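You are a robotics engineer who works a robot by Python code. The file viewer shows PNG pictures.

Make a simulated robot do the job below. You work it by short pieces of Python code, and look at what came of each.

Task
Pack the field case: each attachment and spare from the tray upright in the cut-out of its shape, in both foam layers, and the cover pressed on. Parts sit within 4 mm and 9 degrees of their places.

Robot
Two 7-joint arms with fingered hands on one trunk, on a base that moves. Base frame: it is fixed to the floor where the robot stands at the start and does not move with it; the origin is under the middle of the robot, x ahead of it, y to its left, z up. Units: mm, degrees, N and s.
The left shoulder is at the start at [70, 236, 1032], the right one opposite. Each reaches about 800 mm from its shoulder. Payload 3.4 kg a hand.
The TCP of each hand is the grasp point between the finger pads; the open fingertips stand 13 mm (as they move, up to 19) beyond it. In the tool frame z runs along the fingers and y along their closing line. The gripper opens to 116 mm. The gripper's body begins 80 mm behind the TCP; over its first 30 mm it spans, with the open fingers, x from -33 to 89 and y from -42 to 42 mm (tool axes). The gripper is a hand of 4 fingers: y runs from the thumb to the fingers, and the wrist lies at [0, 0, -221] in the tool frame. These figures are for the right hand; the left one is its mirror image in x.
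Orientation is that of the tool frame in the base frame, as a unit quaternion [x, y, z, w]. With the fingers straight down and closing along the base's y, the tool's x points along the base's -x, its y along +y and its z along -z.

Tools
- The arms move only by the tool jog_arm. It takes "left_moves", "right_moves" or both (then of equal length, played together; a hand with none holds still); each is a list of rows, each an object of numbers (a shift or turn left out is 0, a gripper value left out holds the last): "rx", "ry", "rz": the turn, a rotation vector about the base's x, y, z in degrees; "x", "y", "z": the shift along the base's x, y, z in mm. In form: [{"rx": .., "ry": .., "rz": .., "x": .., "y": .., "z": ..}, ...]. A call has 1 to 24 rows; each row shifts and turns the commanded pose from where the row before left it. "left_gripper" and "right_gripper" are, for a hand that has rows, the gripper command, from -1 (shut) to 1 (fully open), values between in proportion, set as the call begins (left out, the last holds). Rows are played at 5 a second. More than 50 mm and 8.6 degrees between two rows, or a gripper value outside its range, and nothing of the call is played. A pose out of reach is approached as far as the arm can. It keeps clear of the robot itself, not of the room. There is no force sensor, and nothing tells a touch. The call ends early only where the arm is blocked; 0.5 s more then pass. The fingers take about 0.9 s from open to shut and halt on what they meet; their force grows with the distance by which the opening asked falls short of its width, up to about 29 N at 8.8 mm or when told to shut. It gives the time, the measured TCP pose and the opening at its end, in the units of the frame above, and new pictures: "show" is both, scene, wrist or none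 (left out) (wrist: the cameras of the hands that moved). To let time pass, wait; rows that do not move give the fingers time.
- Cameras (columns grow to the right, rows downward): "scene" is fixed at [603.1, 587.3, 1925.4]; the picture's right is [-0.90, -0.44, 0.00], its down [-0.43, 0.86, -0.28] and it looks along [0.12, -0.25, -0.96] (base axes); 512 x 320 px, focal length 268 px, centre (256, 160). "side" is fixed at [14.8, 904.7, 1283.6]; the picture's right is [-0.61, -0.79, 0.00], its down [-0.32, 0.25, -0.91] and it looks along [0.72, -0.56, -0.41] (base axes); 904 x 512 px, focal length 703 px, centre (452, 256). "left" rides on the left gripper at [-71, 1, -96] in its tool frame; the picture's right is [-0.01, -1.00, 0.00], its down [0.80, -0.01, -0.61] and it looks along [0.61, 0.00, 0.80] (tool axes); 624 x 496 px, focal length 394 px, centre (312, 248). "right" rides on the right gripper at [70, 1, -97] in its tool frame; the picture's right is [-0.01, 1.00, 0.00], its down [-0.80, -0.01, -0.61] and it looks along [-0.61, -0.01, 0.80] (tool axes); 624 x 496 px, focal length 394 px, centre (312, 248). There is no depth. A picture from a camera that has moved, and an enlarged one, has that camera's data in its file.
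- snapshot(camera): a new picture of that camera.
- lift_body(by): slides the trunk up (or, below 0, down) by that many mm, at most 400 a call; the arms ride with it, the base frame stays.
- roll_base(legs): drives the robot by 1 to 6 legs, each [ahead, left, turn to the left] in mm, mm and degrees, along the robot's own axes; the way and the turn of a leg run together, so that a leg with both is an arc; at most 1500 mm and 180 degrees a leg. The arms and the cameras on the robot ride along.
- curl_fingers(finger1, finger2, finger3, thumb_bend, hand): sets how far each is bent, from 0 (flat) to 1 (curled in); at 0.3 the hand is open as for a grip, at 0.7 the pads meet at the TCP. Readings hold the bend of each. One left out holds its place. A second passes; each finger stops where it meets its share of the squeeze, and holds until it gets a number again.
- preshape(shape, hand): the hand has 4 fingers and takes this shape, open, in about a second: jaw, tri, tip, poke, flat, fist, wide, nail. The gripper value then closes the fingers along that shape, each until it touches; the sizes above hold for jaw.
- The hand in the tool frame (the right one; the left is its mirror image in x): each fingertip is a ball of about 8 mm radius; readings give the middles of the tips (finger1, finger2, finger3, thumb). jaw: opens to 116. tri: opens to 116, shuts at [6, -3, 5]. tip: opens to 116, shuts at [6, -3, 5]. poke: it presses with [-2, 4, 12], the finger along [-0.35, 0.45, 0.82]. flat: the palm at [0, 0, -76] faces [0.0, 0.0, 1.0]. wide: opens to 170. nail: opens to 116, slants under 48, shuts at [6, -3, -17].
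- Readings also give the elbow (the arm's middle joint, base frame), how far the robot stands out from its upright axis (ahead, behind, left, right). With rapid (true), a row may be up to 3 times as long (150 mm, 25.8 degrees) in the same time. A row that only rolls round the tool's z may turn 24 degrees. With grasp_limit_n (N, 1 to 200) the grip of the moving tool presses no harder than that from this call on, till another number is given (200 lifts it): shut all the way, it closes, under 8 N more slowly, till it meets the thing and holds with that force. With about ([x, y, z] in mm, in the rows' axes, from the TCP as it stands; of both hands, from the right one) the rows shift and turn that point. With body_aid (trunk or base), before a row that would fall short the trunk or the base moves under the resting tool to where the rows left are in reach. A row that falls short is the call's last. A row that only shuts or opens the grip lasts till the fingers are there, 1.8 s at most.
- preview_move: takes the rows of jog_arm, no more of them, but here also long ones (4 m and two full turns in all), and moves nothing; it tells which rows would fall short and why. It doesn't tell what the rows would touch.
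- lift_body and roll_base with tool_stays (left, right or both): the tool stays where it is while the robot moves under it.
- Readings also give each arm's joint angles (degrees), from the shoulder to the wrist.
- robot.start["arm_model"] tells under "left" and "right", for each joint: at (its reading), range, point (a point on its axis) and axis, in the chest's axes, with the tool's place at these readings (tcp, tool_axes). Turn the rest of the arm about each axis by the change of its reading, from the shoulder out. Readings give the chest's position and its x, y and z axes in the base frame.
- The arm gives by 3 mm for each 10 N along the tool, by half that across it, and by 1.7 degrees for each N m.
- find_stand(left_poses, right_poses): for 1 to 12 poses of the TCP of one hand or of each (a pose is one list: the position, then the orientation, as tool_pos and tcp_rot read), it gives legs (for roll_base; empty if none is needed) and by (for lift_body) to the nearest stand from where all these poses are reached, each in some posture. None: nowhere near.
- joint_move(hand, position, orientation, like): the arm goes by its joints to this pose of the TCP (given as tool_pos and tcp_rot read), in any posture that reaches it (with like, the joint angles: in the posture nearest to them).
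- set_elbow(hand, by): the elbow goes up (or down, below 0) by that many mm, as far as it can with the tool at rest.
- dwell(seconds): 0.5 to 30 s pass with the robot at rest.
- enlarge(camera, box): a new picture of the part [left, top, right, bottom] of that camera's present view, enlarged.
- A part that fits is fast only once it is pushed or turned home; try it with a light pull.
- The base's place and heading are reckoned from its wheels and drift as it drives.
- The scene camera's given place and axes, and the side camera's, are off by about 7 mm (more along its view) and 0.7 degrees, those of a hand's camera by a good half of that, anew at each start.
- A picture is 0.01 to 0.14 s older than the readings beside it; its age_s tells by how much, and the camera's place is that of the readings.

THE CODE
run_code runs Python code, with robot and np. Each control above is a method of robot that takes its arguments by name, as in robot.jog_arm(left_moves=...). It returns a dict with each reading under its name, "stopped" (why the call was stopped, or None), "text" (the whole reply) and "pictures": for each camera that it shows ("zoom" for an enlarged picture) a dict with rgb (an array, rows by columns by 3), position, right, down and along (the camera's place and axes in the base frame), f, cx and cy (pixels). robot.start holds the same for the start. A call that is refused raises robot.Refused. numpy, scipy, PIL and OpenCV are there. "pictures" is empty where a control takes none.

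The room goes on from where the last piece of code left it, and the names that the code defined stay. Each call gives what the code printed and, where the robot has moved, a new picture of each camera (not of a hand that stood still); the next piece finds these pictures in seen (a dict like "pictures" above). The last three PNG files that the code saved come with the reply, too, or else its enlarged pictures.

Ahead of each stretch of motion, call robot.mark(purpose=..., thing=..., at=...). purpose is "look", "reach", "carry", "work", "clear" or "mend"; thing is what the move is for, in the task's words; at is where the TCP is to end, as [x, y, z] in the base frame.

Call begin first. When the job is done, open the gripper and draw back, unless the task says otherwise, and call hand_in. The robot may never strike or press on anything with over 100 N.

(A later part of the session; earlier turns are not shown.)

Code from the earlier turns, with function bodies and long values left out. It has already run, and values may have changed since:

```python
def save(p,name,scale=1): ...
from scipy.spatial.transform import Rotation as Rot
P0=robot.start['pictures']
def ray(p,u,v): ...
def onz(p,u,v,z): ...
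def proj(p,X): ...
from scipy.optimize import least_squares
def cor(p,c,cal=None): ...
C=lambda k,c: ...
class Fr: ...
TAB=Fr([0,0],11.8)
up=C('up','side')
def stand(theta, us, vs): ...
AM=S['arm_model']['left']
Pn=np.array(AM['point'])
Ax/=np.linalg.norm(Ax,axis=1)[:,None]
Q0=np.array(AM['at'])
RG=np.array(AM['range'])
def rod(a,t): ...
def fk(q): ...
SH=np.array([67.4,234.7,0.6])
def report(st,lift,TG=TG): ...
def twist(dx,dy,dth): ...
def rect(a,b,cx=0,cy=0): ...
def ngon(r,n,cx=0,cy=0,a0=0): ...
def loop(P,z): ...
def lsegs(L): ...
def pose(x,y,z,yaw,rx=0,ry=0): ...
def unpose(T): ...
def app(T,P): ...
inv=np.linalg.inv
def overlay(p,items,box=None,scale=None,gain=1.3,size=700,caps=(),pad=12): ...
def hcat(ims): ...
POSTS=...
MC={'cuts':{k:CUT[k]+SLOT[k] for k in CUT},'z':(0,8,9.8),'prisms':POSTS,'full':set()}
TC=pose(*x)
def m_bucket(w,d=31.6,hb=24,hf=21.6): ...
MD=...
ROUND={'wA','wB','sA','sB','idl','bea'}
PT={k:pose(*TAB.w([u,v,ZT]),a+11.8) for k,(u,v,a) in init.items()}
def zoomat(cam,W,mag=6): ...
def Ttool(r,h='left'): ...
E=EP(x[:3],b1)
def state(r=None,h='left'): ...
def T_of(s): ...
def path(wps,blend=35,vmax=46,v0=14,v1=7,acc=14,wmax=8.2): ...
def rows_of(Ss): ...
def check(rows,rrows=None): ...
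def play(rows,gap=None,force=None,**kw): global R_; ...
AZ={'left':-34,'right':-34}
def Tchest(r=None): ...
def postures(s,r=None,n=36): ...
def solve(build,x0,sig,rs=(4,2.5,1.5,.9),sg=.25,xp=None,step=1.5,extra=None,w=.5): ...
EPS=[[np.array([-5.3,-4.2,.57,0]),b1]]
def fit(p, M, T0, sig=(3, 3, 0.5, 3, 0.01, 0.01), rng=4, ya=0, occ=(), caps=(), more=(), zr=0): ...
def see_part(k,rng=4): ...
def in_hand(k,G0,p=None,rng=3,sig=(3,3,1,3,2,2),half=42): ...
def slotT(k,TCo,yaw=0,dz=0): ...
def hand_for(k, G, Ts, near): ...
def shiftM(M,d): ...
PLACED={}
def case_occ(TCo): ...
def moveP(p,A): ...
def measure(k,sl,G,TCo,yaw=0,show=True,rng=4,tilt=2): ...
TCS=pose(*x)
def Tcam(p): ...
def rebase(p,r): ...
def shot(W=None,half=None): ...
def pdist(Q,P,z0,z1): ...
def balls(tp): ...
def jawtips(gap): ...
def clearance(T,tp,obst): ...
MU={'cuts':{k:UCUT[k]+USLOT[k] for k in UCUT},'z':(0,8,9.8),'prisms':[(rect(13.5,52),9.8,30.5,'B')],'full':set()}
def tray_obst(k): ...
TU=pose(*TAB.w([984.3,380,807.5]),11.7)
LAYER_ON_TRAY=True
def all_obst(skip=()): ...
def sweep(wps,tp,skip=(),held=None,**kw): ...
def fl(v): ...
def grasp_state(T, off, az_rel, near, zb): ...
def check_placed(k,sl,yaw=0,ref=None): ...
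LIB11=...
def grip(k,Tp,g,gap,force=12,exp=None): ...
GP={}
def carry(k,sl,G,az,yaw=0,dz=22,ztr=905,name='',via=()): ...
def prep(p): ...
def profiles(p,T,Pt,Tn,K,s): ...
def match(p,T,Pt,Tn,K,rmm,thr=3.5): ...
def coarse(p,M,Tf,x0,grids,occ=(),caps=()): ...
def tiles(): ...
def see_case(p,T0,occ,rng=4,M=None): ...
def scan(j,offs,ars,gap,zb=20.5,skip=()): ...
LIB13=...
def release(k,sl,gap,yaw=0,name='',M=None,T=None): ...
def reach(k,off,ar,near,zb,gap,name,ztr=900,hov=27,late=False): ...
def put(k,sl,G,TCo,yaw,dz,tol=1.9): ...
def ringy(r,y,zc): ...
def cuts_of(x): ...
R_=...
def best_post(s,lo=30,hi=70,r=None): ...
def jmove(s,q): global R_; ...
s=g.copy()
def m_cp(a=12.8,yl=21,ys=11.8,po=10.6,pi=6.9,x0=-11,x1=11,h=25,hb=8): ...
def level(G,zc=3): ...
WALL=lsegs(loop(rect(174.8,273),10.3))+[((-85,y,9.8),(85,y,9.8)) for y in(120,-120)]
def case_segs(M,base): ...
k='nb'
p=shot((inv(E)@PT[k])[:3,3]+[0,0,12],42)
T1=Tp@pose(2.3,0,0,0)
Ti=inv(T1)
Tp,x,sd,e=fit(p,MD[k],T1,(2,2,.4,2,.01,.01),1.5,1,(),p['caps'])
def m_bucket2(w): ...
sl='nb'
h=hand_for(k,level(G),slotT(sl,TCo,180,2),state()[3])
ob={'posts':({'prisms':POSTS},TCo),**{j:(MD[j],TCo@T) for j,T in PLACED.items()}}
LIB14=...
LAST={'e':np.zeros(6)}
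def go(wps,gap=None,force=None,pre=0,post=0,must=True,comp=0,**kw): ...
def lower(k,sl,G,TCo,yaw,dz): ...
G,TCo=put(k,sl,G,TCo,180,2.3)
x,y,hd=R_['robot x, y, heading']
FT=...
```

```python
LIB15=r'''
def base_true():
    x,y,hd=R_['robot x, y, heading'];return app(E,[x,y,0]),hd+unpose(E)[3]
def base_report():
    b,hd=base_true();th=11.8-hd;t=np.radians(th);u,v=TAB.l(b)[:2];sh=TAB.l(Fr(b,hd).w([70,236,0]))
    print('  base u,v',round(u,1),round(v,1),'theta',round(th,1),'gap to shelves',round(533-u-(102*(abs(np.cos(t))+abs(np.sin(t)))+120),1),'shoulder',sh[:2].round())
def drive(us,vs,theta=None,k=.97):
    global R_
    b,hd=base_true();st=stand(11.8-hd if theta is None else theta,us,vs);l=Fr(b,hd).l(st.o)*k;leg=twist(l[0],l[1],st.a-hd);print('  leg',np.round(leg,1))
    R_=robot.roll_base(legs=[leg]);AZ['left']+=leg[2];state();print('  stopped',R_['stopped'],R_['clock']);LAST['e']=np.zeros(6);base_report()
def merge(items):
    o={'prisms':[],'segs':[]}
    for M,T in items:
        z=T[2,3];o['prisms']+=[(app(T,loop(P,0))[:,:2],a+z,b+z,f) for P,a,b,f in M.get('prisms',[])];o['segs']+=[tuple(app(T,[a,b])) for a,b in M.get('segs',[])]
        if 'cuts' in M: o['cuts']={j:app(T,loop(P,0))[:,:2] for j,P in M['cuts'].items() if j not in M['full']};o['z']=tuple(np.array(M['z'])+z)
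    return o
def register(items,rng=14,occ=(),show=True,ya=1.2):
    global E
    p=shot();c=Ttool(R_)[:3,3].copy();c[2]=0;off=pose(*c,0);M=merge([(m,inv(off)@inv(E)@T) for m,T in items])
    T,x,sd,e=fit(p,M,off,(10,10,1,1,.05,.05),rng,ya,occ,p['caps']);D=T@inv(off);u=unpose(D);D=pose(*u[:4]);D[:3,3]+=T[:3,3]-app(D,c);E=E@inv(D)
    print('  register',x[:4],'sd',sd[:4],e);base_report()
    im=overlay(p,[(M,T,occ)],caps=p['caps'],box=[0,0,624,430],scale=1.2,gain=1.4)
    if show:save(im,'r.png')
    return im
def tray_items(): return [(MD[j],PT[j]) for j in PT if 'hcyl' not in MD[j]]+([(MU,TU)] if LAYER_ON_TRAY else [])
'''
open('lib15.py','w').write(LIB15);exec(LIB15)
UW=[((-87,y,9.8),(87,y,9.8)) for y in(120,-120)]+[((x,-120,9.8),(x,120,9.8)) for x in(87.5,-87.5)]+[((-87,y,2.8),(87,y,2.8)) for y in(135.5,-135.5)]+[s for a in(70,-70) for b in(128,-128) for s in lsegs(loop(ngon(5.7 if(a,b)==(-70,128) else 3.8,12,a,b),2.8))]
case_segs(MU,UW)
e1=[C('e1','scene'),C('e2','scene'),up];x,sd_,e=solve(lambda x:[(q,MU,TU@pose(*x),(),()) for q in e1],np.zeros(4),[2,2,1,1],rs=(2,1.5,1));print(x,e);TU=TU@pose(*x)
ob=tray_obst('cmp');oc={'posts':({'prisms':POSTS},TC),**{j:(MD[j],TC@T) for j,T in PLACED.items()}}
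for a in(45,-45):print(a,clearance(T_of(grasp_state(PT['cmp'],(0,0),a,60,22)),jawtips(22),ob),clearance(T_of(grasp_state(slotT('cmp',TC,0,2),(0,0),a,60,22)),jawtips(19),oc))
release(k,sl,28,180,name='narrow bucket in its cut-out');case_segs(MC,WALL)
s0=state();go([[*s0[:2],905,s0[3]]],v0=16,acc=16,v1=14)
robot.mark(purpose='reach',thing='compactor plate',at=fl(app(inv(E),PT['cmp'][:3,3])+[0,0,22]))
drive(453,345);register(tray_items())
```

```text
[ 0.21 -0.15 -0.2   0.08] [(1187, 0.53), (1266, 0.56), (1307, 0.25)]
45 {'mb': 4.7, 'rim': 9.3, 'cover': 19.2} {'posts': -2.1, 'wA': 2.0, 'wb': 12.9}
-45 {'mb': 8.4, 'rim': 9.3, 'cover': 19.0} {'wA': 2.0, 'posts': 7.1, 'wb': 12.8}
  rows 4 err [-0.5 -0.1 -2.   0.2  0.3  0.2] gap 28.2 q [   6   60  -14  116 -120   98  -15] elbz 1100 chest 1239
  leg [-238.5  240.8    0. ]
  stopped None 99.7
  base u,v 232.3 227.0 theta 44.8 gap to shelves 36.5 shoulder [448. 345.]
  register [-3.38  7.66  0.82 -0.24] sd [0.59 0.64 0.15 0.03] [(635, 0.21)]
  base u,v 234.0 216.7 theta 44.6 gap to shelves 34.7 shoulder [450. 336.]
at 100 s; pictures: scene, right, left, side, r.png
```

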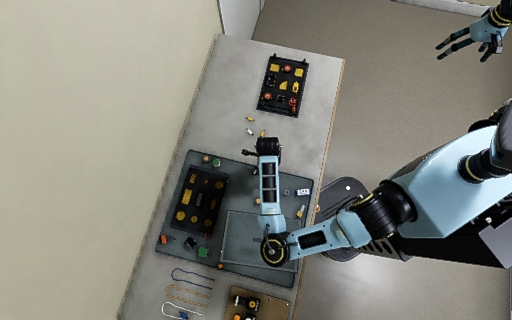

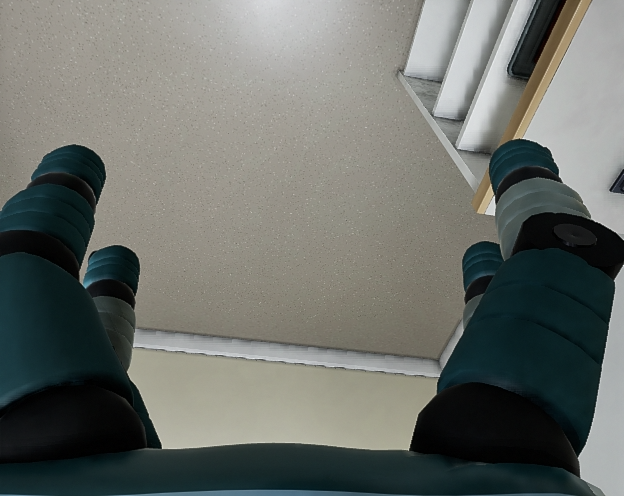

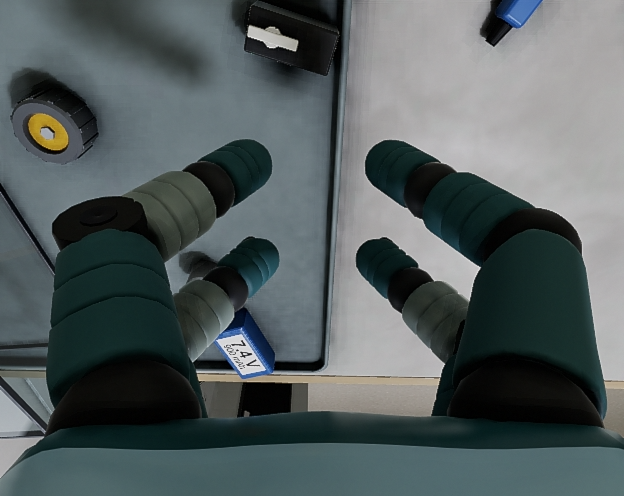

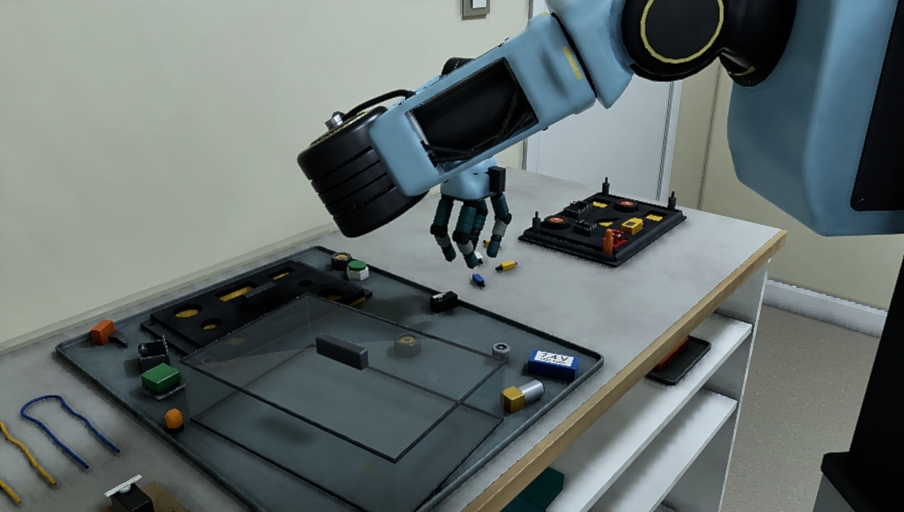

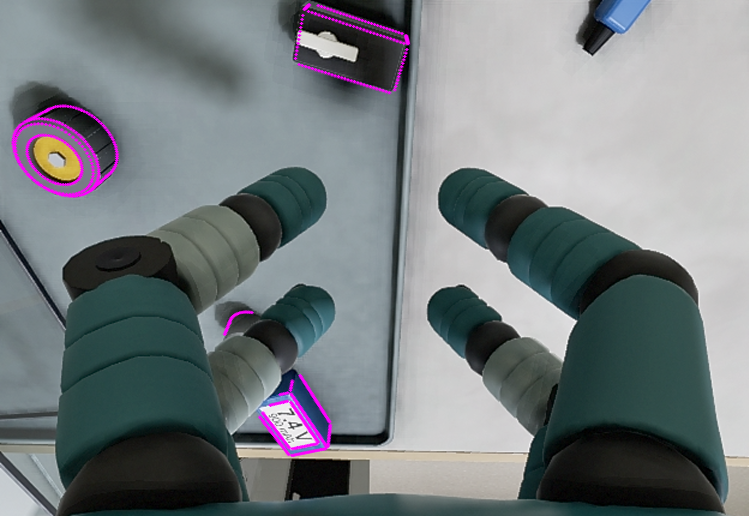

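```python
def simq(Ss,q0=None,Tc=None):
    q=np.array(R_['left_joint angles'] if q0 is None else q0,float);Tc=Tchest() if Tc is None else Tc;out=[q.copy()]
    p0,_,_,_=fk(q);d=p0-app(inv(Tc),Ss[0][:3])
    for a,b in zip(Ss[:-1],Ss[1:]):
        for t in np.linspace(0,1,5)[1:]:
            T=inv(Tc)@T_of(a+(b-a)*t)
            for it in range(2):
                p,R,pts,axs=fk(q);J=np.vstack([np.cross(axs,p-pts).T/1000,axs.T]);e=np.r_[(T[:3,3]+d-p)/1000,Rot.from_matrix(T[:3,:3]@R.T).as_rotvec()]
                q+=np.degrees(J.T@np.linalg.solve(J@J.T+1e-5*np.eye(6),e))
        out.append(q.copy())
    return np.array(out)
k='cmp';g=grasp_state(inv(E)@PT[k],(0,0),-45,0,22);s0=state()
print(simq(path([s0,[*g[:2],905,g[3]],g+[0,0,27,0,0,0]]))[-1].round())
def reach2(k,g,gap,name,ztr=905,hov=27,via=(),blend=30,off=(0,0)):
    s0=state();h=g+[0,0,hov,0,0,0];wps=[*via,[*h[:2],max(ztr,h[2]+40),*h[3:]],h];sweep(wps,jawtips(gap),blend=blend)
    robot.mark(purpose='reach',thing=name,at=fl(g));go(wps,gap=gap if abs(gap-R_['left_finger_gap'])>2.5 else None,blend=blend)
    Tp,p=see_part(k,5);GP['p']=p;print('  in tool',app(inv(Ttool(R_)),app(Tp,[*off,0])));return Tp
Tp=reach2(k,g,22,'compactor plate',ztr=908)
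```

```text
Traceback (most recent call last):
  File "code70", line 13, in <module>
    print(simq(path([s0,[*g[:2],905,g[3]],g+[0,0,27,0,0,0]]))[-1].round())
          ~~~~^^^^^^^^^^^^^^^^^^^^^^^^^^^^^^^^^^^^^^^^^^^^^^^
  File "code70", line 3, in simq
    p0,_,_,_=fk(q);d=p0-app(inv(Tc),Ss[0][:3])
             ~~^^^
  File "code20", line 10, in fk
    return R@T0+t,R@RT0,np.array(pts),np.array(axs)
           ~^~~
ValueError: matmul: Input operand 1 has a mismatch in its core dimension 0, with gufunc signature (n?,k),(k,m?)->(n?,m?) (size 4 is different from 3)
at 100 s; pictures: none, as the robot has not moved
```

```python
def fk(q,_T=np.array(AM['tcp']),_R=np.array(AM['tool_axes']).T):
    R=np.eye(3);t=np.zeros(3);pts=[];axs=[]
    for i in range(7):
        pts.append(R@Pn[i]+t);axs.append(R@Ax[i])
        Ri=rod(Ax[i],np.radians(q[i]-Q0[i]));t=t+R@(Pn[i]-Ri@Pn[i]);R=R@Ri
    return R@_T+t,R@_R,np.array(pts),np.array(axs)
print(simq(path([s0,[*g[:2],905,g[3]],g+[0,0,27,0,0,0]]))[-1].round())
def reach2(k,g,gap,name,ztr=905,hov=27,via=(),blend=30,off=(0,0)):
    s0=state();h=g+[0,0,hov,0,0,0];wps=[*via,[*h[:2],max(ztr,h[2]+40),*h[3:]],h];o=sweep(wps,jawtips(gap),blend=blend);assert min(o.values())>3
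    robot.mark(purpose='reach',thing=name,at=fl(g));go(wps,gap=gap if abs(gap-R_['left_finger_gap'])>2.5 else None,blend=blend)
    Tp,p=see_part(k,5);GP['p']=p;print('  in tool',app(inv(Ttool(R_)),app(Tp,[*off,0])));return Tp
Tp=reach2(k,g,22,'compactor plate',ztr=908)
```

```text
[ -30.   69.   28.   53. -103.   77. -130.]
  sweep {'cover': 9.0, 'cmp': 15.0, 'mb': 19.2, 'rim': 32.3}
  rows 14 err [ 1.2  0.2 -1.3 -0.  -0.2  0.1] gap 21.7 q [ -30   69   28   53 -102   76 -130] elbz 1154 chest 1240
part cmp shift [ 0.57  0.78 -0.42 -1.39] [(136, 0.14)]
  in tool [ 0.83  0.39 48.14]
at 103 s; pictures: scene, left, side, a.png
```

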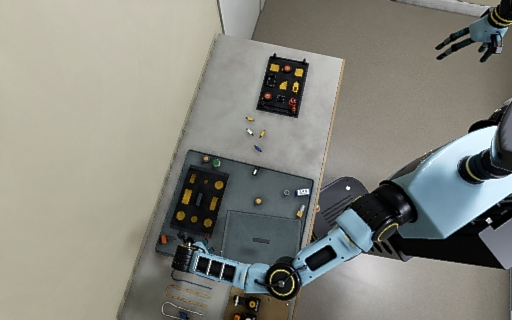

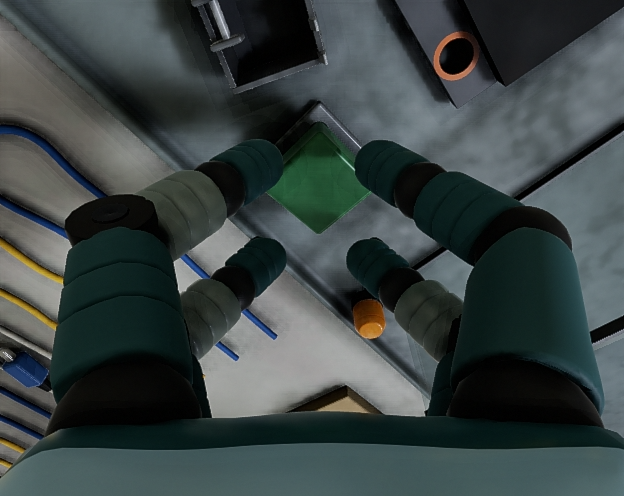

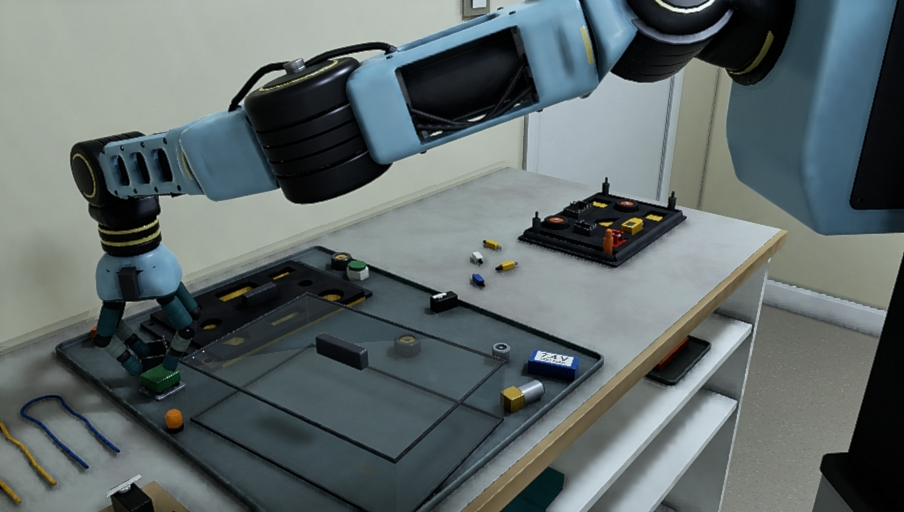

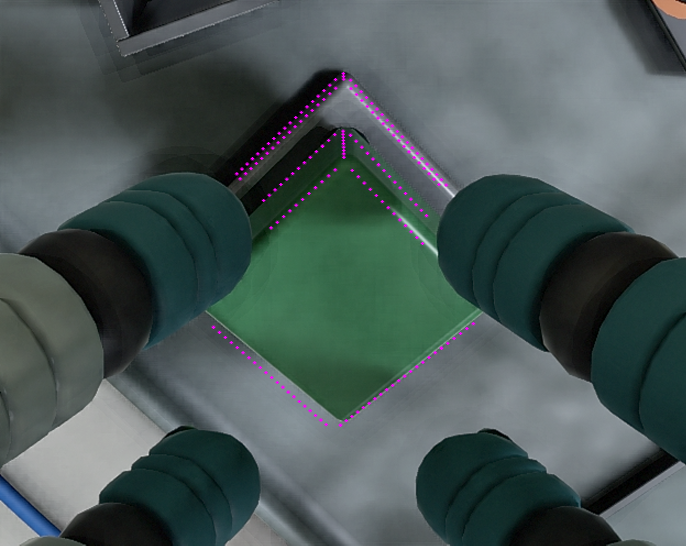

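```python
MD['cmp']={'prisms':[(rect(37.2,37.2),0.2,3.8,''),(rect(30.2,30.2),11,23.3,'')],'h':24}
Tp,x,sd,e=fit(GP['p'],MD[k],inv(E)@PT[k],(2,2,.4,.7,.01,.01),2,0,(),GP['p']['caps']);print(x,e)
G=grip(k,Tp,grasp_state(Tp,(0,0),-45,0,22),0,exp=(5,18))
save(overlay(GP['p'],[(MD[k],GP['T'],())],caps=GP['p']['caps'],box=[0,0,624,496],scale=1.1,gain=1.4),'a.png')
s0=state();sA_=s0+[0,0,110,0,0,0];q1=simq(path([s0,sA_]))[-1];print(q1.round())
b,hd=base_true()
for vs in (30,-10):
    D=pose(*app(inv(E),stand(11.8-hd,452,vs).o)-app(inv(E),b),0);D[2,3]=0
    h=hand_for(k,G,slotT('cmp',inv(D)@inv(E)@TC,0,26),-32);top=np.r_[h[:2],905,h[3:]];sh=app(Tchest(),SH)
    for bulge in (0,40):
        m=(sA_+top)/2;d=m[:2]-sh[:2];m[:2]+=bulge*d/np.linalg.norm(d)
        Q=simq(path([sA_,m,top,h],blend=[200,30]),q1);print(vs,bulge,round(h[3]),Q[-1].round(),Q[:,1].max().round())
```

```text
[ 0.63  0.08 -0.23  0.37 -0.    0.  ] [(154, 0.08)]
  rows 4 err [-1.4  1.7  1.3  0.2  0.1 -0.2] gap 21.7 q [ -24   68   20   49 -102   73 -131] elbz 1144 chest 1240
  grip gap 9.4 [[-19.4, 7.1, 2.5], [19.4, 10.3, 3.8], [19.5, -11.9, 3.6], [-19.5, -9.1, 3.3]]
in hand cmp shift [-1.87  1.49  0.33  1.97 -0.04 -0.05] sd [0.44 0.26 0.53 0.68 0.49 0.49] [(37, 0.08)] origin in tool [ 0.18 -0.98 22.82]
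[ -44.   69.   53.   64. -107.   89. -126.]
30 0 -35 [-86. 155.  44.  58. -60.  56. -69.] 155.0
30 40 -35 [-85. 156.  42.  58. -58.  56. -69.] 156.0
-10 0 -35 [-81. 148.  41.  69. -63.  53. -67.] 148.0
-10 40 -35 [-81. 148.  40.  69. -61.  52. -67.] 148.0
at 105 s; pictures: scene, left, side, a.png
```

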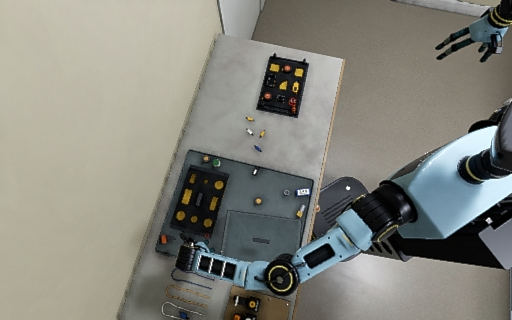

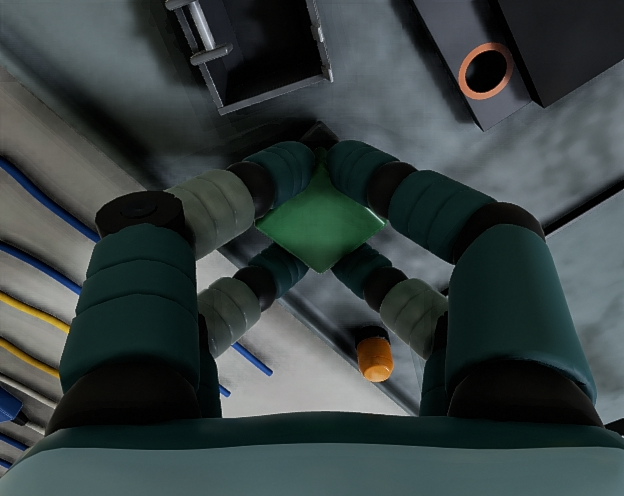

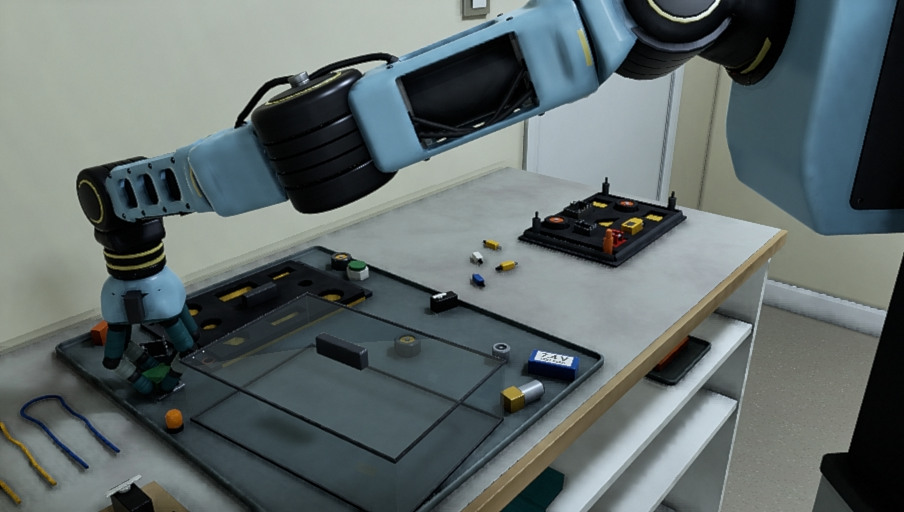

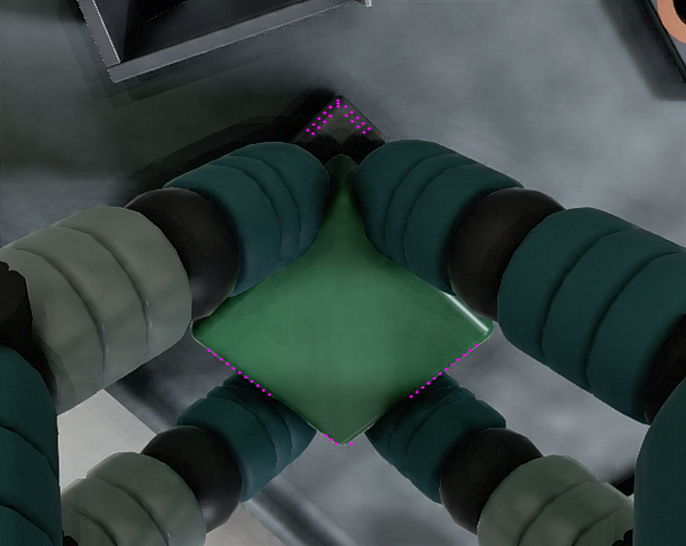

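```python
def case_items(): return [(MC,TC)]+[(MD[j],TC@T) for j,T in PLACED.items() if 'hcyl' not in MD[j]]
def jswing(s,lo=40,hi=60):
    bp=best_post(s,lo,hi);q0=np.array(R_['left_joint angles']);Tc=Tchest();tr=np.array([app(Tc,fk(q0+(bp[1]-q0)*t)[0]) for t in np.linspace(0,1,9)])
    print('  swing',bp[0],bp[1].round(),'margin',round(bp[3]),'lowest',tr[:,2].min().round());jmove(s,bp[1])
def descend(k,sl,G,az,yaw,dz=22,TCo=None):
    TCo=inv(E)@TC if TCo is None else TCo;h=hand_for(k,G,slotT(sl,TCo,yaw,dz),az);m=h.copy();m[2]+=(state()[2]-h[2])*.5
    sweep([m,h],R_['left_fingertips'],held=(MD[k],G),blend=20);go([m,h],blend=20,v0=12,acc=10,v1=6);return measure(k,sl,G,TCo,yaw)
PT.pop(k);sl='cmp'
robot.mark(purpose='carry',thing='compactor to its square cut-out',at=fl(app(inv(E)@TC,[58,-80,25])))
go([state()+[0,0,108,0,0,0]],v0=14,acc=16,v1=14)
drive(452,5,k=1.0)
s=hand_for(k,G,slotT(sl,inv(E)@TC,0,100),-32);jswing(s)
register(case_items(),occ=[(MD[k],Ttool(R_)@G)])
```

```text
rows 5 err [ 1.8 -1.9  0.5  0.   0.1 -0. ] gap 9.3 q [ -44   69   52   63 -107   89 -126] elbz 1170 chest 1241
  leg [ 233.9 -234.     0. ]
  stopped None 110.1
  base u,v 235.8 -119.9 theta 44.6 gap to shelves 33.0 shoulder [451.  -1.]
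  swing 60.0 [  56.   37.  -50.   74. -121.   98.  -66.] margin 17 lowest 821.0
Traceback (most recent call last):
  File "code73", line 12, in <module>
    s=hand_for(k,G,slotT(sl,inv(E)@TC,0,100),-32);jswing(s)
                                                  ~~~~~~^^^
  File "code73", line 4, in jswing
    print('  swing',bp[0],bp[1].round(),'margin',round(bp[3]),'lowest',tr[:,2].min().round());jmove(s,bp[1])
                                                                                              ~~~~~^^^^^^^^^
  File "code61", line 5, in jmove
    R_=robot.joint_move(hand='left',position=fl(s),orientation=[float(v) for v in Rcam(s[3],s[4:6]).as_quat()],like=[float(v) for v in q]);AZ['left']=s[3];state();brief(R_)
Refused: it found no way there; nothing moved
at 110 s; pictures: scene, right, left, side
```

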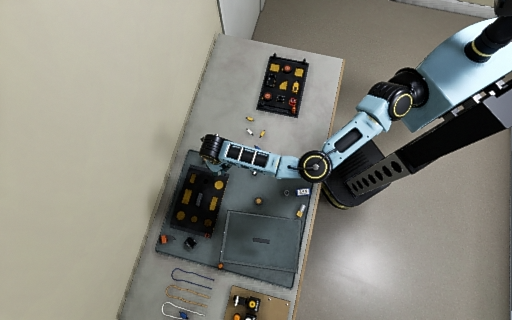

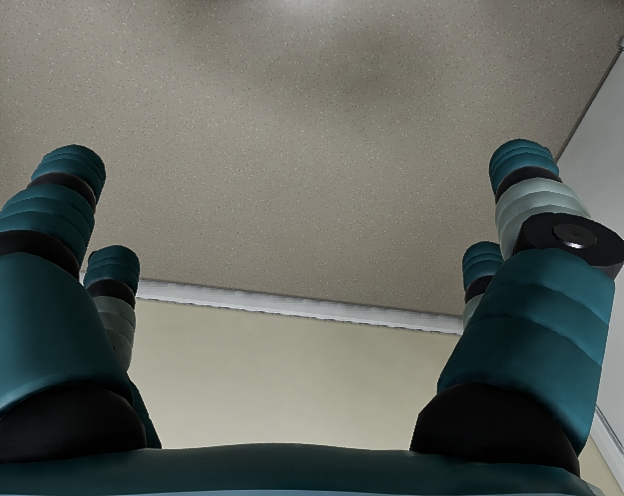

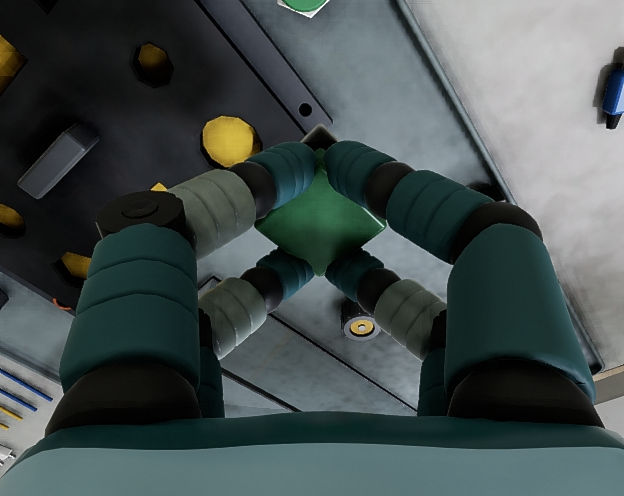

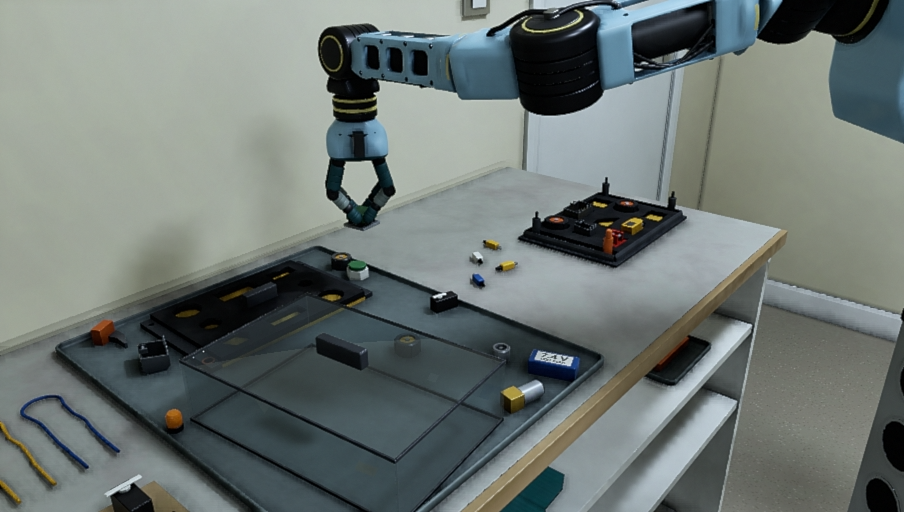

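```python
register(tray_items(),occ=[(MD[k],Ttool(R_)@G)],show=False)
def elbow_options(wps,**kw):
    s0=state();Ss=path([s0]+wps,**kw);Tc=Tchest();print('  now',simq(Ss)[-1].round())
    for ph,q,el,m in postures(s0):
        if 10<=ph<=80:
            Q=simq(Ss,q);mg=np.minimum(Q-RG[:,0],RG[:,1]-Q).min(0);print('  ',ph,'elbow by',round(app(Tc,el)[2]-R_['left_elbow'][2]),Q[-1].round(),'margins',mg.round())
h=hand_for(k,G,slotT(sl,inv(E)@TC,0,26),-32);wps=[np.r_[h[:2],910,h[3:]],h];elbow_options(wps,blend=30)
```

```text
register [ 4.25 -9.28 -0.36  0.55] sd [0.6  0.56 0.2  0.03] [(871, 0.27)]
  base u,v 230.1 -103.4 theta 45.1 gap to shelves 38.7 shoulder [447.  14.]
  now [-84. 151.  42.  63. -60.  55. -69.]
   20.0 elbow by -89 [  40.    4.    3.   61. -179.  101.  -95.] margins [ 72.  27.  90.  50. -15.  -5.  28.]
   30.0 elbow by -80 [  40.    9.   -6.   61. -169.  101.  -90.] margins [64. 32. 93. 50. -5. -3. 32.]
   40.0 elbow by -68 [  41.   14.  -15.   61. -159.   99.  -85.] margins [57. 37. 95. 50.  5.  1. 36.]
   50.0 elbow by -52 [  43.   19.  -24.   61. -150.   97.  -81.] margins [49. 42. 97. 50. 14.  5. 40.]
   60.0 elbow by -35 [  45.   24.  -32.   61. -142.   95.  -77.] margins [40. 47. 98. 50. 22. 10. 43.]
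   70.0 elbow by -15 [  48.   27.  -40.   61. -134.   92.  -74.] margins [30. 50. 97. 50. 30. 14. 45.]
   80.0 elbow by 6 [-86. 151.  45.  61. -63.  56. -69.] margins [-20.  -4.  95.  50.  60.  28.  47.]
at 110 s; pictures: none, as the robot has not moved
```

```python
LIB16=r'''
def margins(Ss,q=None):
    Q=simq(Ss,q);return np.minimum(Q-RG[:,0],RG[:,1]-Q).min(0),Q
def fix_elbow(wps,need=2,**kw):
    global R_
    Ss=path([state()]+list(wps),**kw);mg,Q=margins(Ss)
    if mg.min()>need and Q[:,1].max()<88:return
    Tc=Tchest();best=None
    for ph,q,el,m in postures(state(),n=72):
        if not 10<=ph<=100:continue
        m2,Q2=margins(Ss,q);sc_=min(m2.min(),88-Q2[:,1].max(),12);by=app(Tc,el)[2]-R_['left_elbow'][2]
        if best is None or sc_-abs(by)*.02>best[0]:best=(sc_-abs(by)*.02,by,ph,m2)
    print('  elbow: margins now',mg.round(),'best',np.round(best[:3]),best[3].round())
    if best[3].min()<mg.min()+3 and Q[:,1].max()<88:return
    R_=robot.set_elbow(hand='left',by=float(round(best[1])));state();mg,Q=margins(path([state()]+list(wps),**kw));print('  after',mg.round(),Q[-1].round());assert Q[:,1].max()<89
def carry(k,sl,G,az,yaw=0,dz=22,ztr=905,name='',via=(),lift=True,rng=4,tilt=None):
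    TCo=inv(E)@TC;h=hand_for(k,G,slotT(sl,TCo,yaw,dz),az);s0=state();PT.pop(k,None)
    wps=([[*s0[:2],ztr,*s0[3:]]] if lift else [])+[*via,[*h[:2],max(ztr,h[2]+35),*h[3:]],h];o=sweep(wps,R_['left_fingertips'],held=(MD[k],G),blend=40)
    robot.mark(purpose='carry',thing=name,at=fl(h-[0,0,dz-2,0,0,0]));fix_elbow(wps,blend=40);go(wps,blend=40)
    return measure(k,sl,G,TCo,yaw,rng=rng)
'''
open('lib16.py','w').write(LIB16);exec(LIB16)
G,TCo=carry(k,sl,G,-32,0,dz=26,ztr=910,name='compactor to its square cut-out',lift=False,rng=7)
```

```text
sweep {'case': 15.9, 'in_wA': 20.0, 'in_wb': 32.0, 'in_wB': 60.5}
  elbow: margins now [-18.  -4.  95.  49.  57.  25.  46.] best [ 11. -25.  65.] [35. 49. 98. 50. 26. 12. 44.]
  after [33. 50. 96. 49. 28. 13. 44.] [  47.   27.  -38.   63. -136.   94.  -74.]
  rows 17 err [-1.9  0.5  1.9  0.3  0.2 -0.1] gap 9.0 q [  46   27  -37   64 -137   94  -74] elbz 1083 chest 1242
in hand cmp shift [-0.5   0.42  0.11 -0.79 -0.25 -0.54] sd [0.45 0.53 0.59 1.43 1.86 1.7 ] [(29, 0.06)] origin in tool [ 0.83 -0.9  22.71]
case shift [-2.97  3.57 -0.29  0.12  0.26  0.23] [(596, 0.17), (48, 0.08), (268, 0.14), (141, 0.15)]
part in slot: hand cam [-0.06 -2.48 28.34 -0.63 -0.47 -0.75] with side [-0.19 -2.43 27.88 -0.25 -0.14 -2.18] [(29, 0.1), (80, 0.18)]
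at 115 s; pictures: scene, left, side, a.png
```

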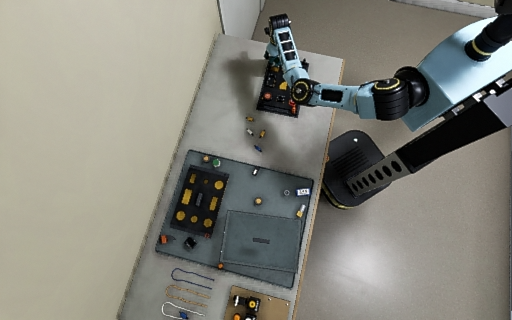

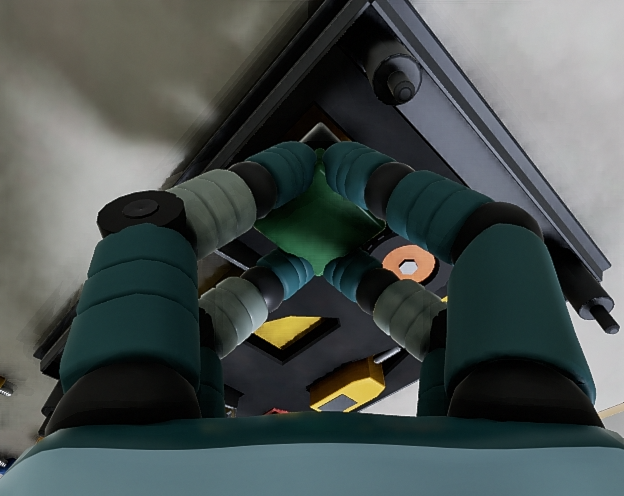

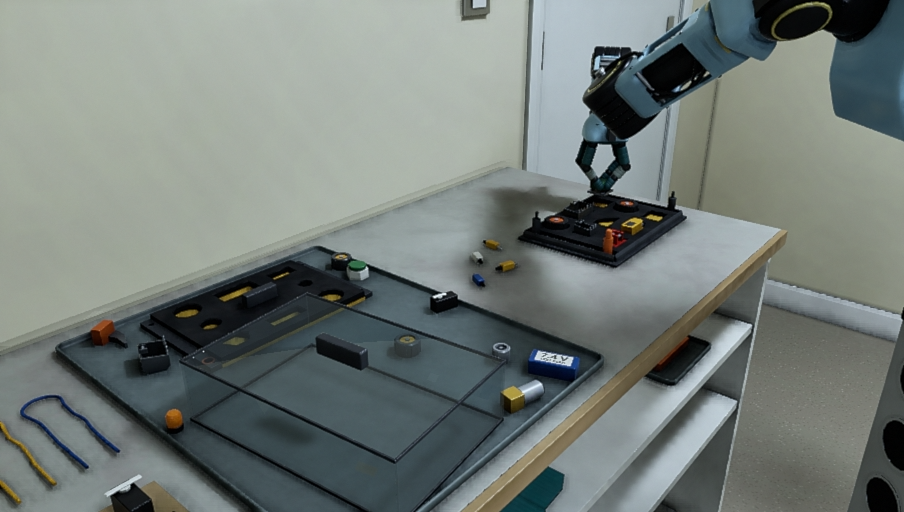

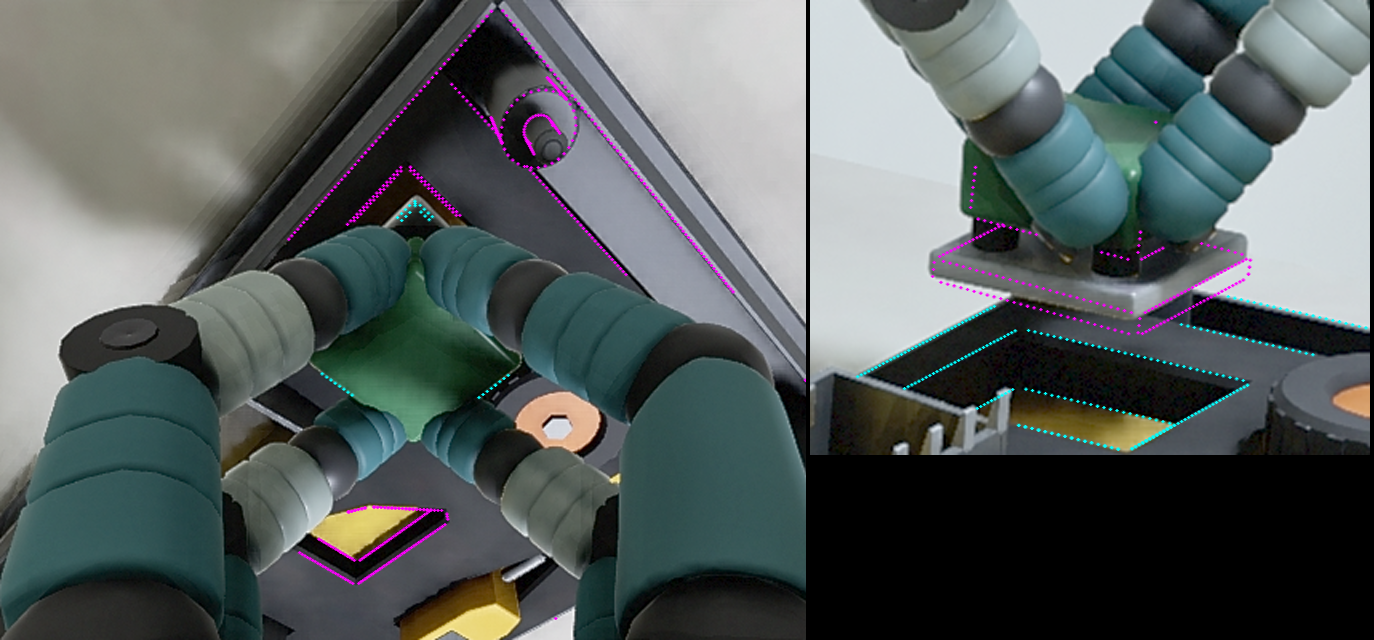

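```python
LIB17=r'''
def measure(k,sl,G,TCo,yaw=0,show=True,rng=4,tilt=1.5,depth=3.5):
    Tt=Ttool(R_);G,p=in_hand(k,G,sig=(3,3,1,3,tilt,tilt));pf=shot();TCo=see_case(pf,TCo,[(MD[k],Tt@G)]+case_occ(TCo),rng)
    A=TCo@inv(TCS);T=Tt@G;ps=prep(moveP(zoomat('side',app(inv(A),T[:3,3])+[0,0,10]),A));r1=unpose(inv(slotT(sl,TCo,yaw))@T)
    c=T[:3,3]+[0,0,12];oc=case_occ(TCo);ocs=oc+[({'prisms':[(rect(190,290),-10,9.3,'')]+MC['prisms']},TCo)];caps=[(a,b,r-.9) for a,b,r in p['caps']]
    d=(p['position']-c)/np.linalg.norm(p['position']-c);l=np.cross(d,[0,0,1]);l/=np.linalg.norm(l);w=np.cross(d,l)
    y=coarse(ps,MD[k],lambda y:pose(*(d*y[0]+l*y[1]+w*y[2]),0)@T,np.zeros(3),{0:np.arange(-depth,depth+.1,.3),1:np.arange(-.6,.7,.3),2:np.arange(-.6,.7,.3)},ocs,caps)
    Tf=lambda x:pose(*(c+x[:3]),*x[3:])@pose(*-c,0)@T
    x,sd,e=solve(lambda x:[(p,MD[k],Tf(x),(),caps),(ps,MD[k],Tf(x),ocs,caps)],np.r_[d*y[0]+l*y[1]+w*y[2],0,0,0],[2,2,2,.01 if k in ROUND else 2,tilt,tilt],rs=(1.2,1,.7),sg=.25,step=1.2,xp=np.zeros(6))
    T=Tf(x);G=inv(Tt)@T;print('part in slot: hand cam',r1,'with side',unpose(inv(slotT(sl,TCo,yaw))@T),e)
    if show:
        a=overlay(pf,[(MC,TCo,[(MD[k],T)]+oc),(MD[k],T,())],caps=caps,box=[110,0,514,370],scale=1.6,gain=1.5)
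        b=overlay(ps,[(MD[k],T,ocs),(MC,TCo,[(MD[k],T)]+oc)],caps=caps,size=520,pad=60,gain=1.9);save(hcat([a,b]),'a.png')
    return G,TCo
def sync(TCo):
    # take the drift of the base from the case as just measured
    global E
    c=Ttool(R_)[:3,3].copy();c[2]=TCo[2,3];D=TC@inv(TCo);u=unpose(D);E=pose(0,0,0,u[3]);E[:3,3]=app(D,c)-app(E,c)
'''
open('lib17.py','w').write(LIB17);exec(LIB17)
G,TCo=measure(k,sl,G,TCo,0,rng=1.5);G,TCo=measure(k,sl,G,TCo,0,rng=1.5,depth=1)
```

```text
in hand cmp shift [ 0.71  0.16  0.38 -2.16 -0.41 -0.36] sd [0.42 0.42 0.53 1.19 1.39 1.36] [(31, 0.07)] origin in tool [ 0.45 -0.43 22.8 ]
case shift [-0.32 -0.03 -1.31 -0.01  0.21  0.48] [(580, 0.11), (47, 0.08), (273, 0.11), (125, 0.15)]
part in slot: hand cam [ 0.64 -2.3  29.56 -2.37 -0.9  -2.89] with side [ 1.02 -2.73 30.15 -0.91 -1.47 -1.36] [(42, 0.12), (140, 0.24)]
in hand cmp shift [ 0.33 -0.2   0.54 -3.18 -0.42 -0.19] sd [0.38 0.4  0.52 1.16 1.38 1.36] [(36, 0.12)] origin in tool [-0.52 -0.42 21.68]
case shift [-0.07  0.06 -0.47  0.01  0.27  0.04] [(559, 0.12), (48, 0.06), (273, 0.09), (92, 0.16)]
part in slot: hand cam [ 1.36 -2.93 31.16 -4.09 -2.15 -1.5 ] with side [ 0.27 -2.1  30.06 -2.64 -2.35  0.64] [(40, 0.19), (146, 0.15)]
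at 115 s; pictures: a.png
```

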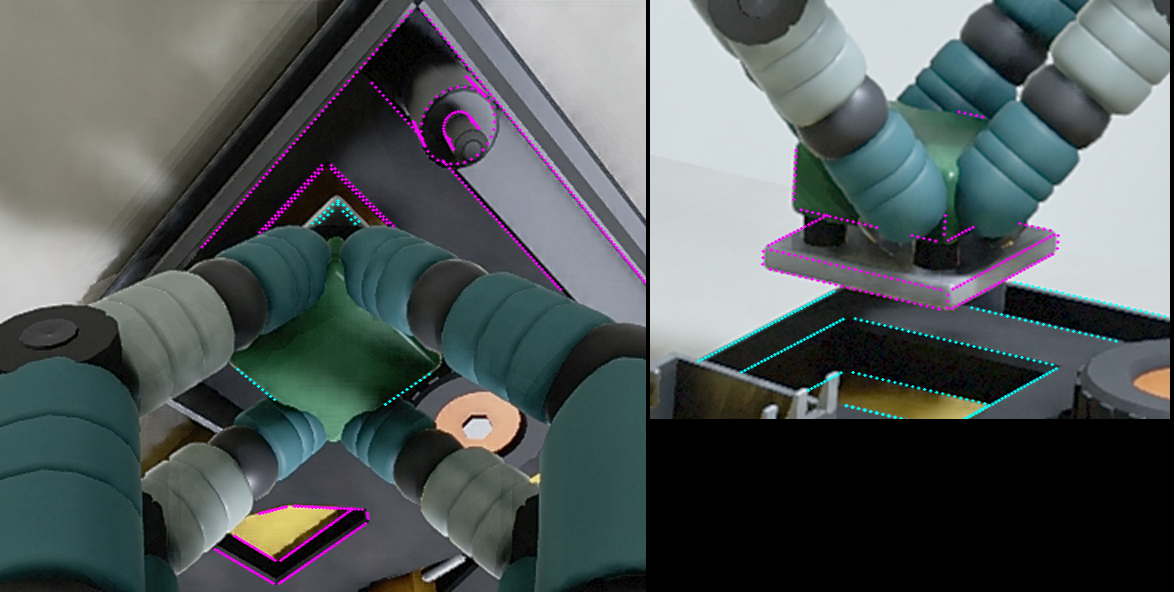

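```python
T=Ttool(R_)@G;ph=shot(T[:3,3]+[0,0,14],28);A=TCo@inv(TCS);ps=prep(moveP(zoomat('side',app(inv(A),T[:3,3])+[0,0,10]),A));uv=proj(ps,T[:3,3]);ox,oy=int(uv[0]-110),int(uv[1]-110)
br=lambda im,g:(255*(im/255.)**(1/g)).astype(np.uint8)
save(br(ph['rgb'],1.8),'a.png',1.8);save(br(ps['rgb'][oy:oy+200,ox:ox+220],1.7),'b.png',5);print(ox,oy,R_['left_fingertips'])
```

```text
340 179 [[-19.4, 7.1, 2.5], [18.5, 6.7, 2.4], [19.1, -8.4, 1.7], [-19.1, -7.3, 2.8]]
at 115 s; pictures: a.png, b.png
```

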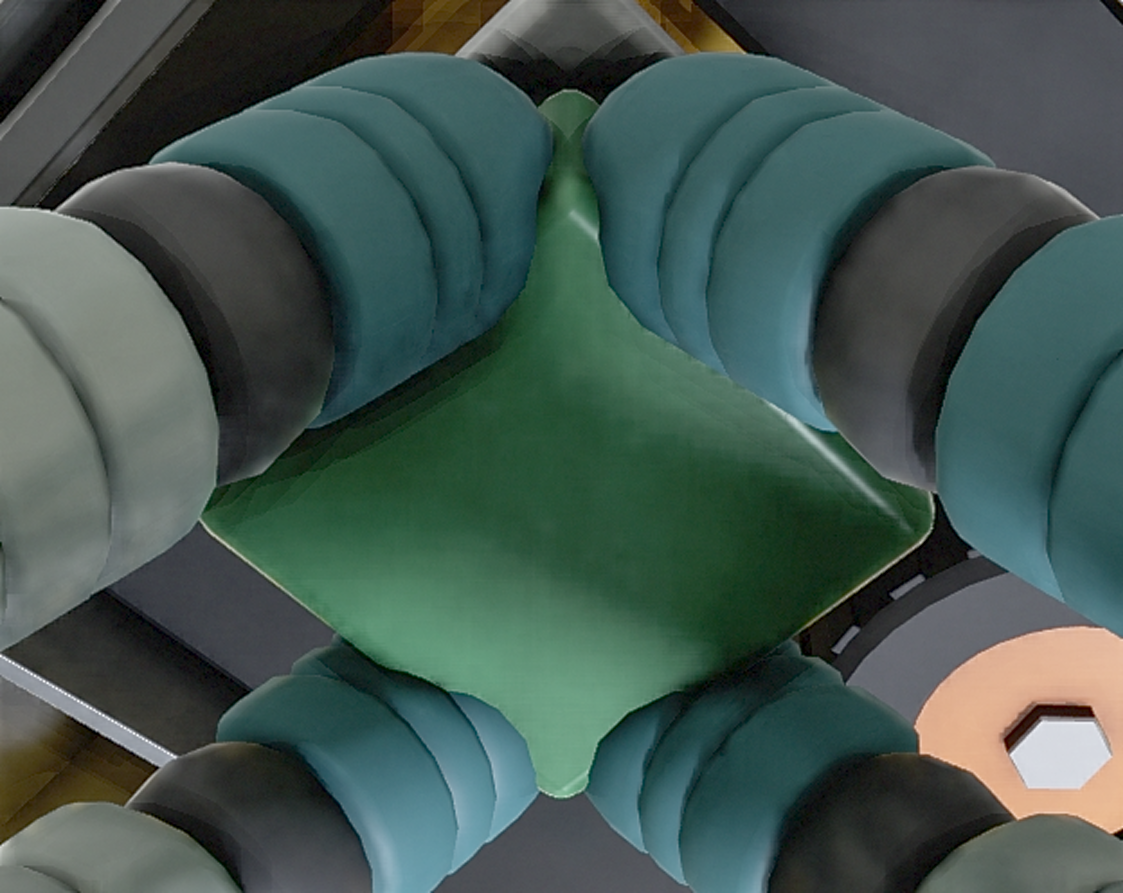

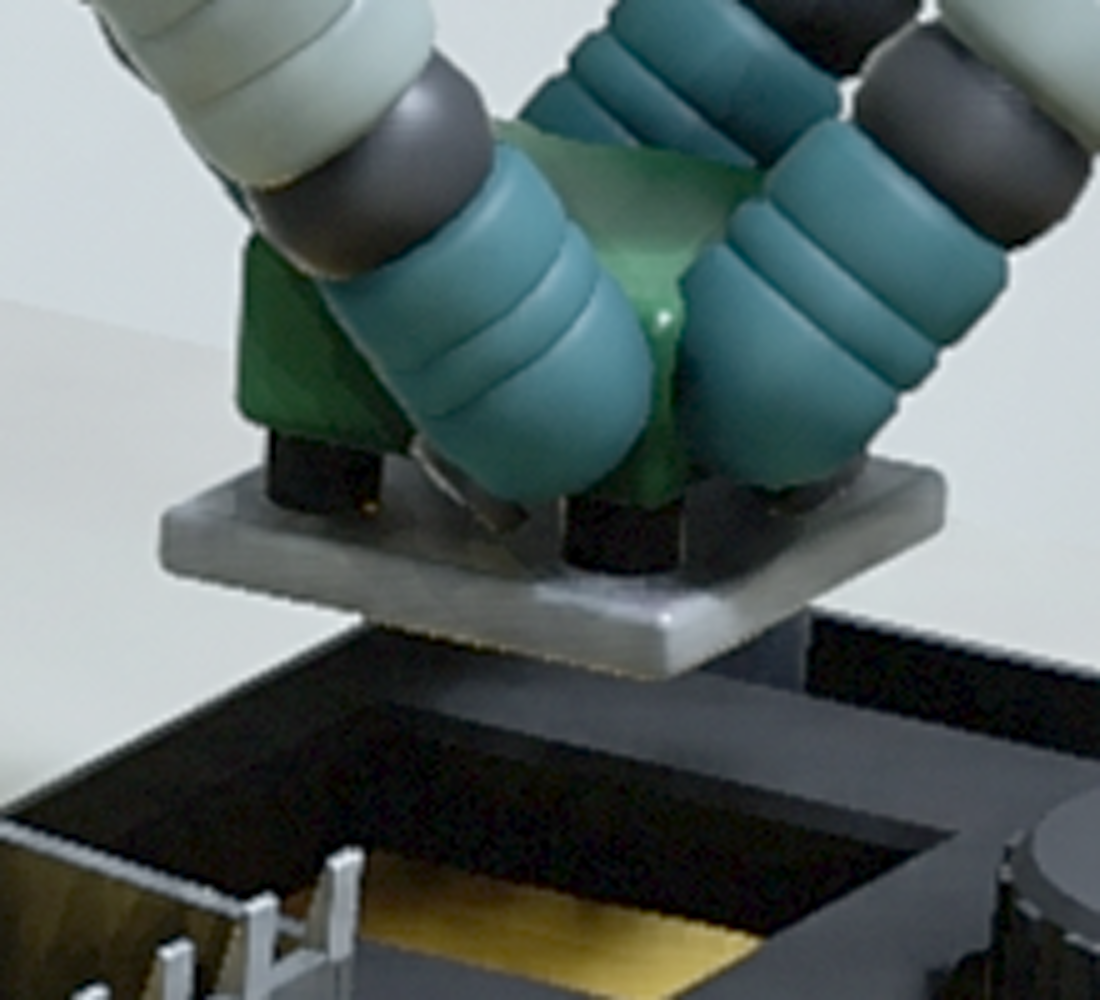

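```python
def raybox(o,d,lo,hi):
    t=np.linalg.norm(o-(lo+hi)/2)+np.linspace(-45,45,901);P=o+t[:,None]*d;q=np.maximum(lo-P,P-hi);return (np.linalg.norm(np.maximum(q,0),axis=1)+np.minimum(q.max(1),0)).min()
TCo=see_case(shot(),inv(E)@TC@pose(*unpose(inv(inv(E)@TC)@TCo)[:2],0,unpose(inv(inv(E)@TC)@TCo)[3]),[(MD[k],T)]+case_occ(TCo),1.5)
A=TCo@inv(TCS);ps2=dict(ps);ps2.update({a:v for a,v in moveP(cor(P0['side'],'side'),A).items() if a in('position','right','down','along')});pf=shot()
PTS=[(ph,u/1.8,v/1.8,0) for u,v in[(203,520),(230,548),(300,603),(333,630),(562,797),(545,793),(582,790),(800,632),(870,582),(915,548),(934,520),(567,89),(545,100),(592,100)]]+[(ph,u/1.8,v/1.8,1) for u,v in[(458,55),(515,2),(640,2),(682,50)]]+[(pf,321.3,122.3,1)]
PTS+=[(ps2,u/5+ox,v/5+oy,1) for u,v in[(159,530),(159,555),(175,575),(300,602),(450,635),(600,668),(665,681),(750,635),(850,582),(935,536),(946,505),(930,470),(880,456),(190,497),(250,468)]]+[(ps2,u/5+ox,v/5+oy,0) for u,v in[(241,300),(237,390),(260,425),(510,120),(600,139),(750,168)]]
Ts=slotT(sl,TCo)
def fs(x):
    Ti=inv(Ts@pose(*x[:6]));o_=[]
    for p_,u,v,i in PTS:
        o,d=ray(p_,u,v);a,z0,z1,r_=[(x[6],10.5,x[8],1.8),(x[7],0,4,1.2)][i];o_.append(raybox(app(Ti,o),Ti[:3,:3]@d,np.array([-a+r_,-a+r_,z0+r_]),np.array([a-r_,a-r_,z1-r_]))-r_)
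    return np.r_[np.array(o_)/.2,(x[6:]-[15.5,18.8,23.7])/.4]
s=least_squares(fs,[.3,-2,30,-1,0,0,15.5,18.8,23.7],diff_step=None,x_scale=1,jac='3-point');print(s.x,np.sqrt(np.diag(np.linalg.inv(s.jac.T@s.jac))),(s.fun*.2).round(1))
G=inv(Ttool(R_))@Ts@pose(*s.x[:6]);print(G[:3,3])
```

```text
case shift [ 0.33 -0.04 -0.52 -0.01  0.28  0.33] [(595, 0.17), (47, 0.08), (268, 0.17), (131, 0.14)]
[ 0.78 -3.43 29.52 -1.42 -1.55  0.79 16.11 19.03 23.34] [0.08 0.09 0.07 0.27 0.26 0.26 0.06 0.06 0.15] [-0.3  0.   0.1  0.1  0.   0.   0.2  0.1  0.1  0.  -0.1  0.2  0.2  0.1 -0.1 -0.2  0.2 -0.1  0.   0.1 -0.   0.2  0.1  0.  -0.   0.  -0.   0.1  0.1 -0.4  0.1  0.3  0.4
  0.3 -0.2 -0.3  0.5 -0.2 -0.2 -0.   0.3  0.1 -0.2]
[-0.47 -0.95 21.73]
at 115 s; pictures: 478_zoom.png, 479_zoom.png, 480_zoom.png
```

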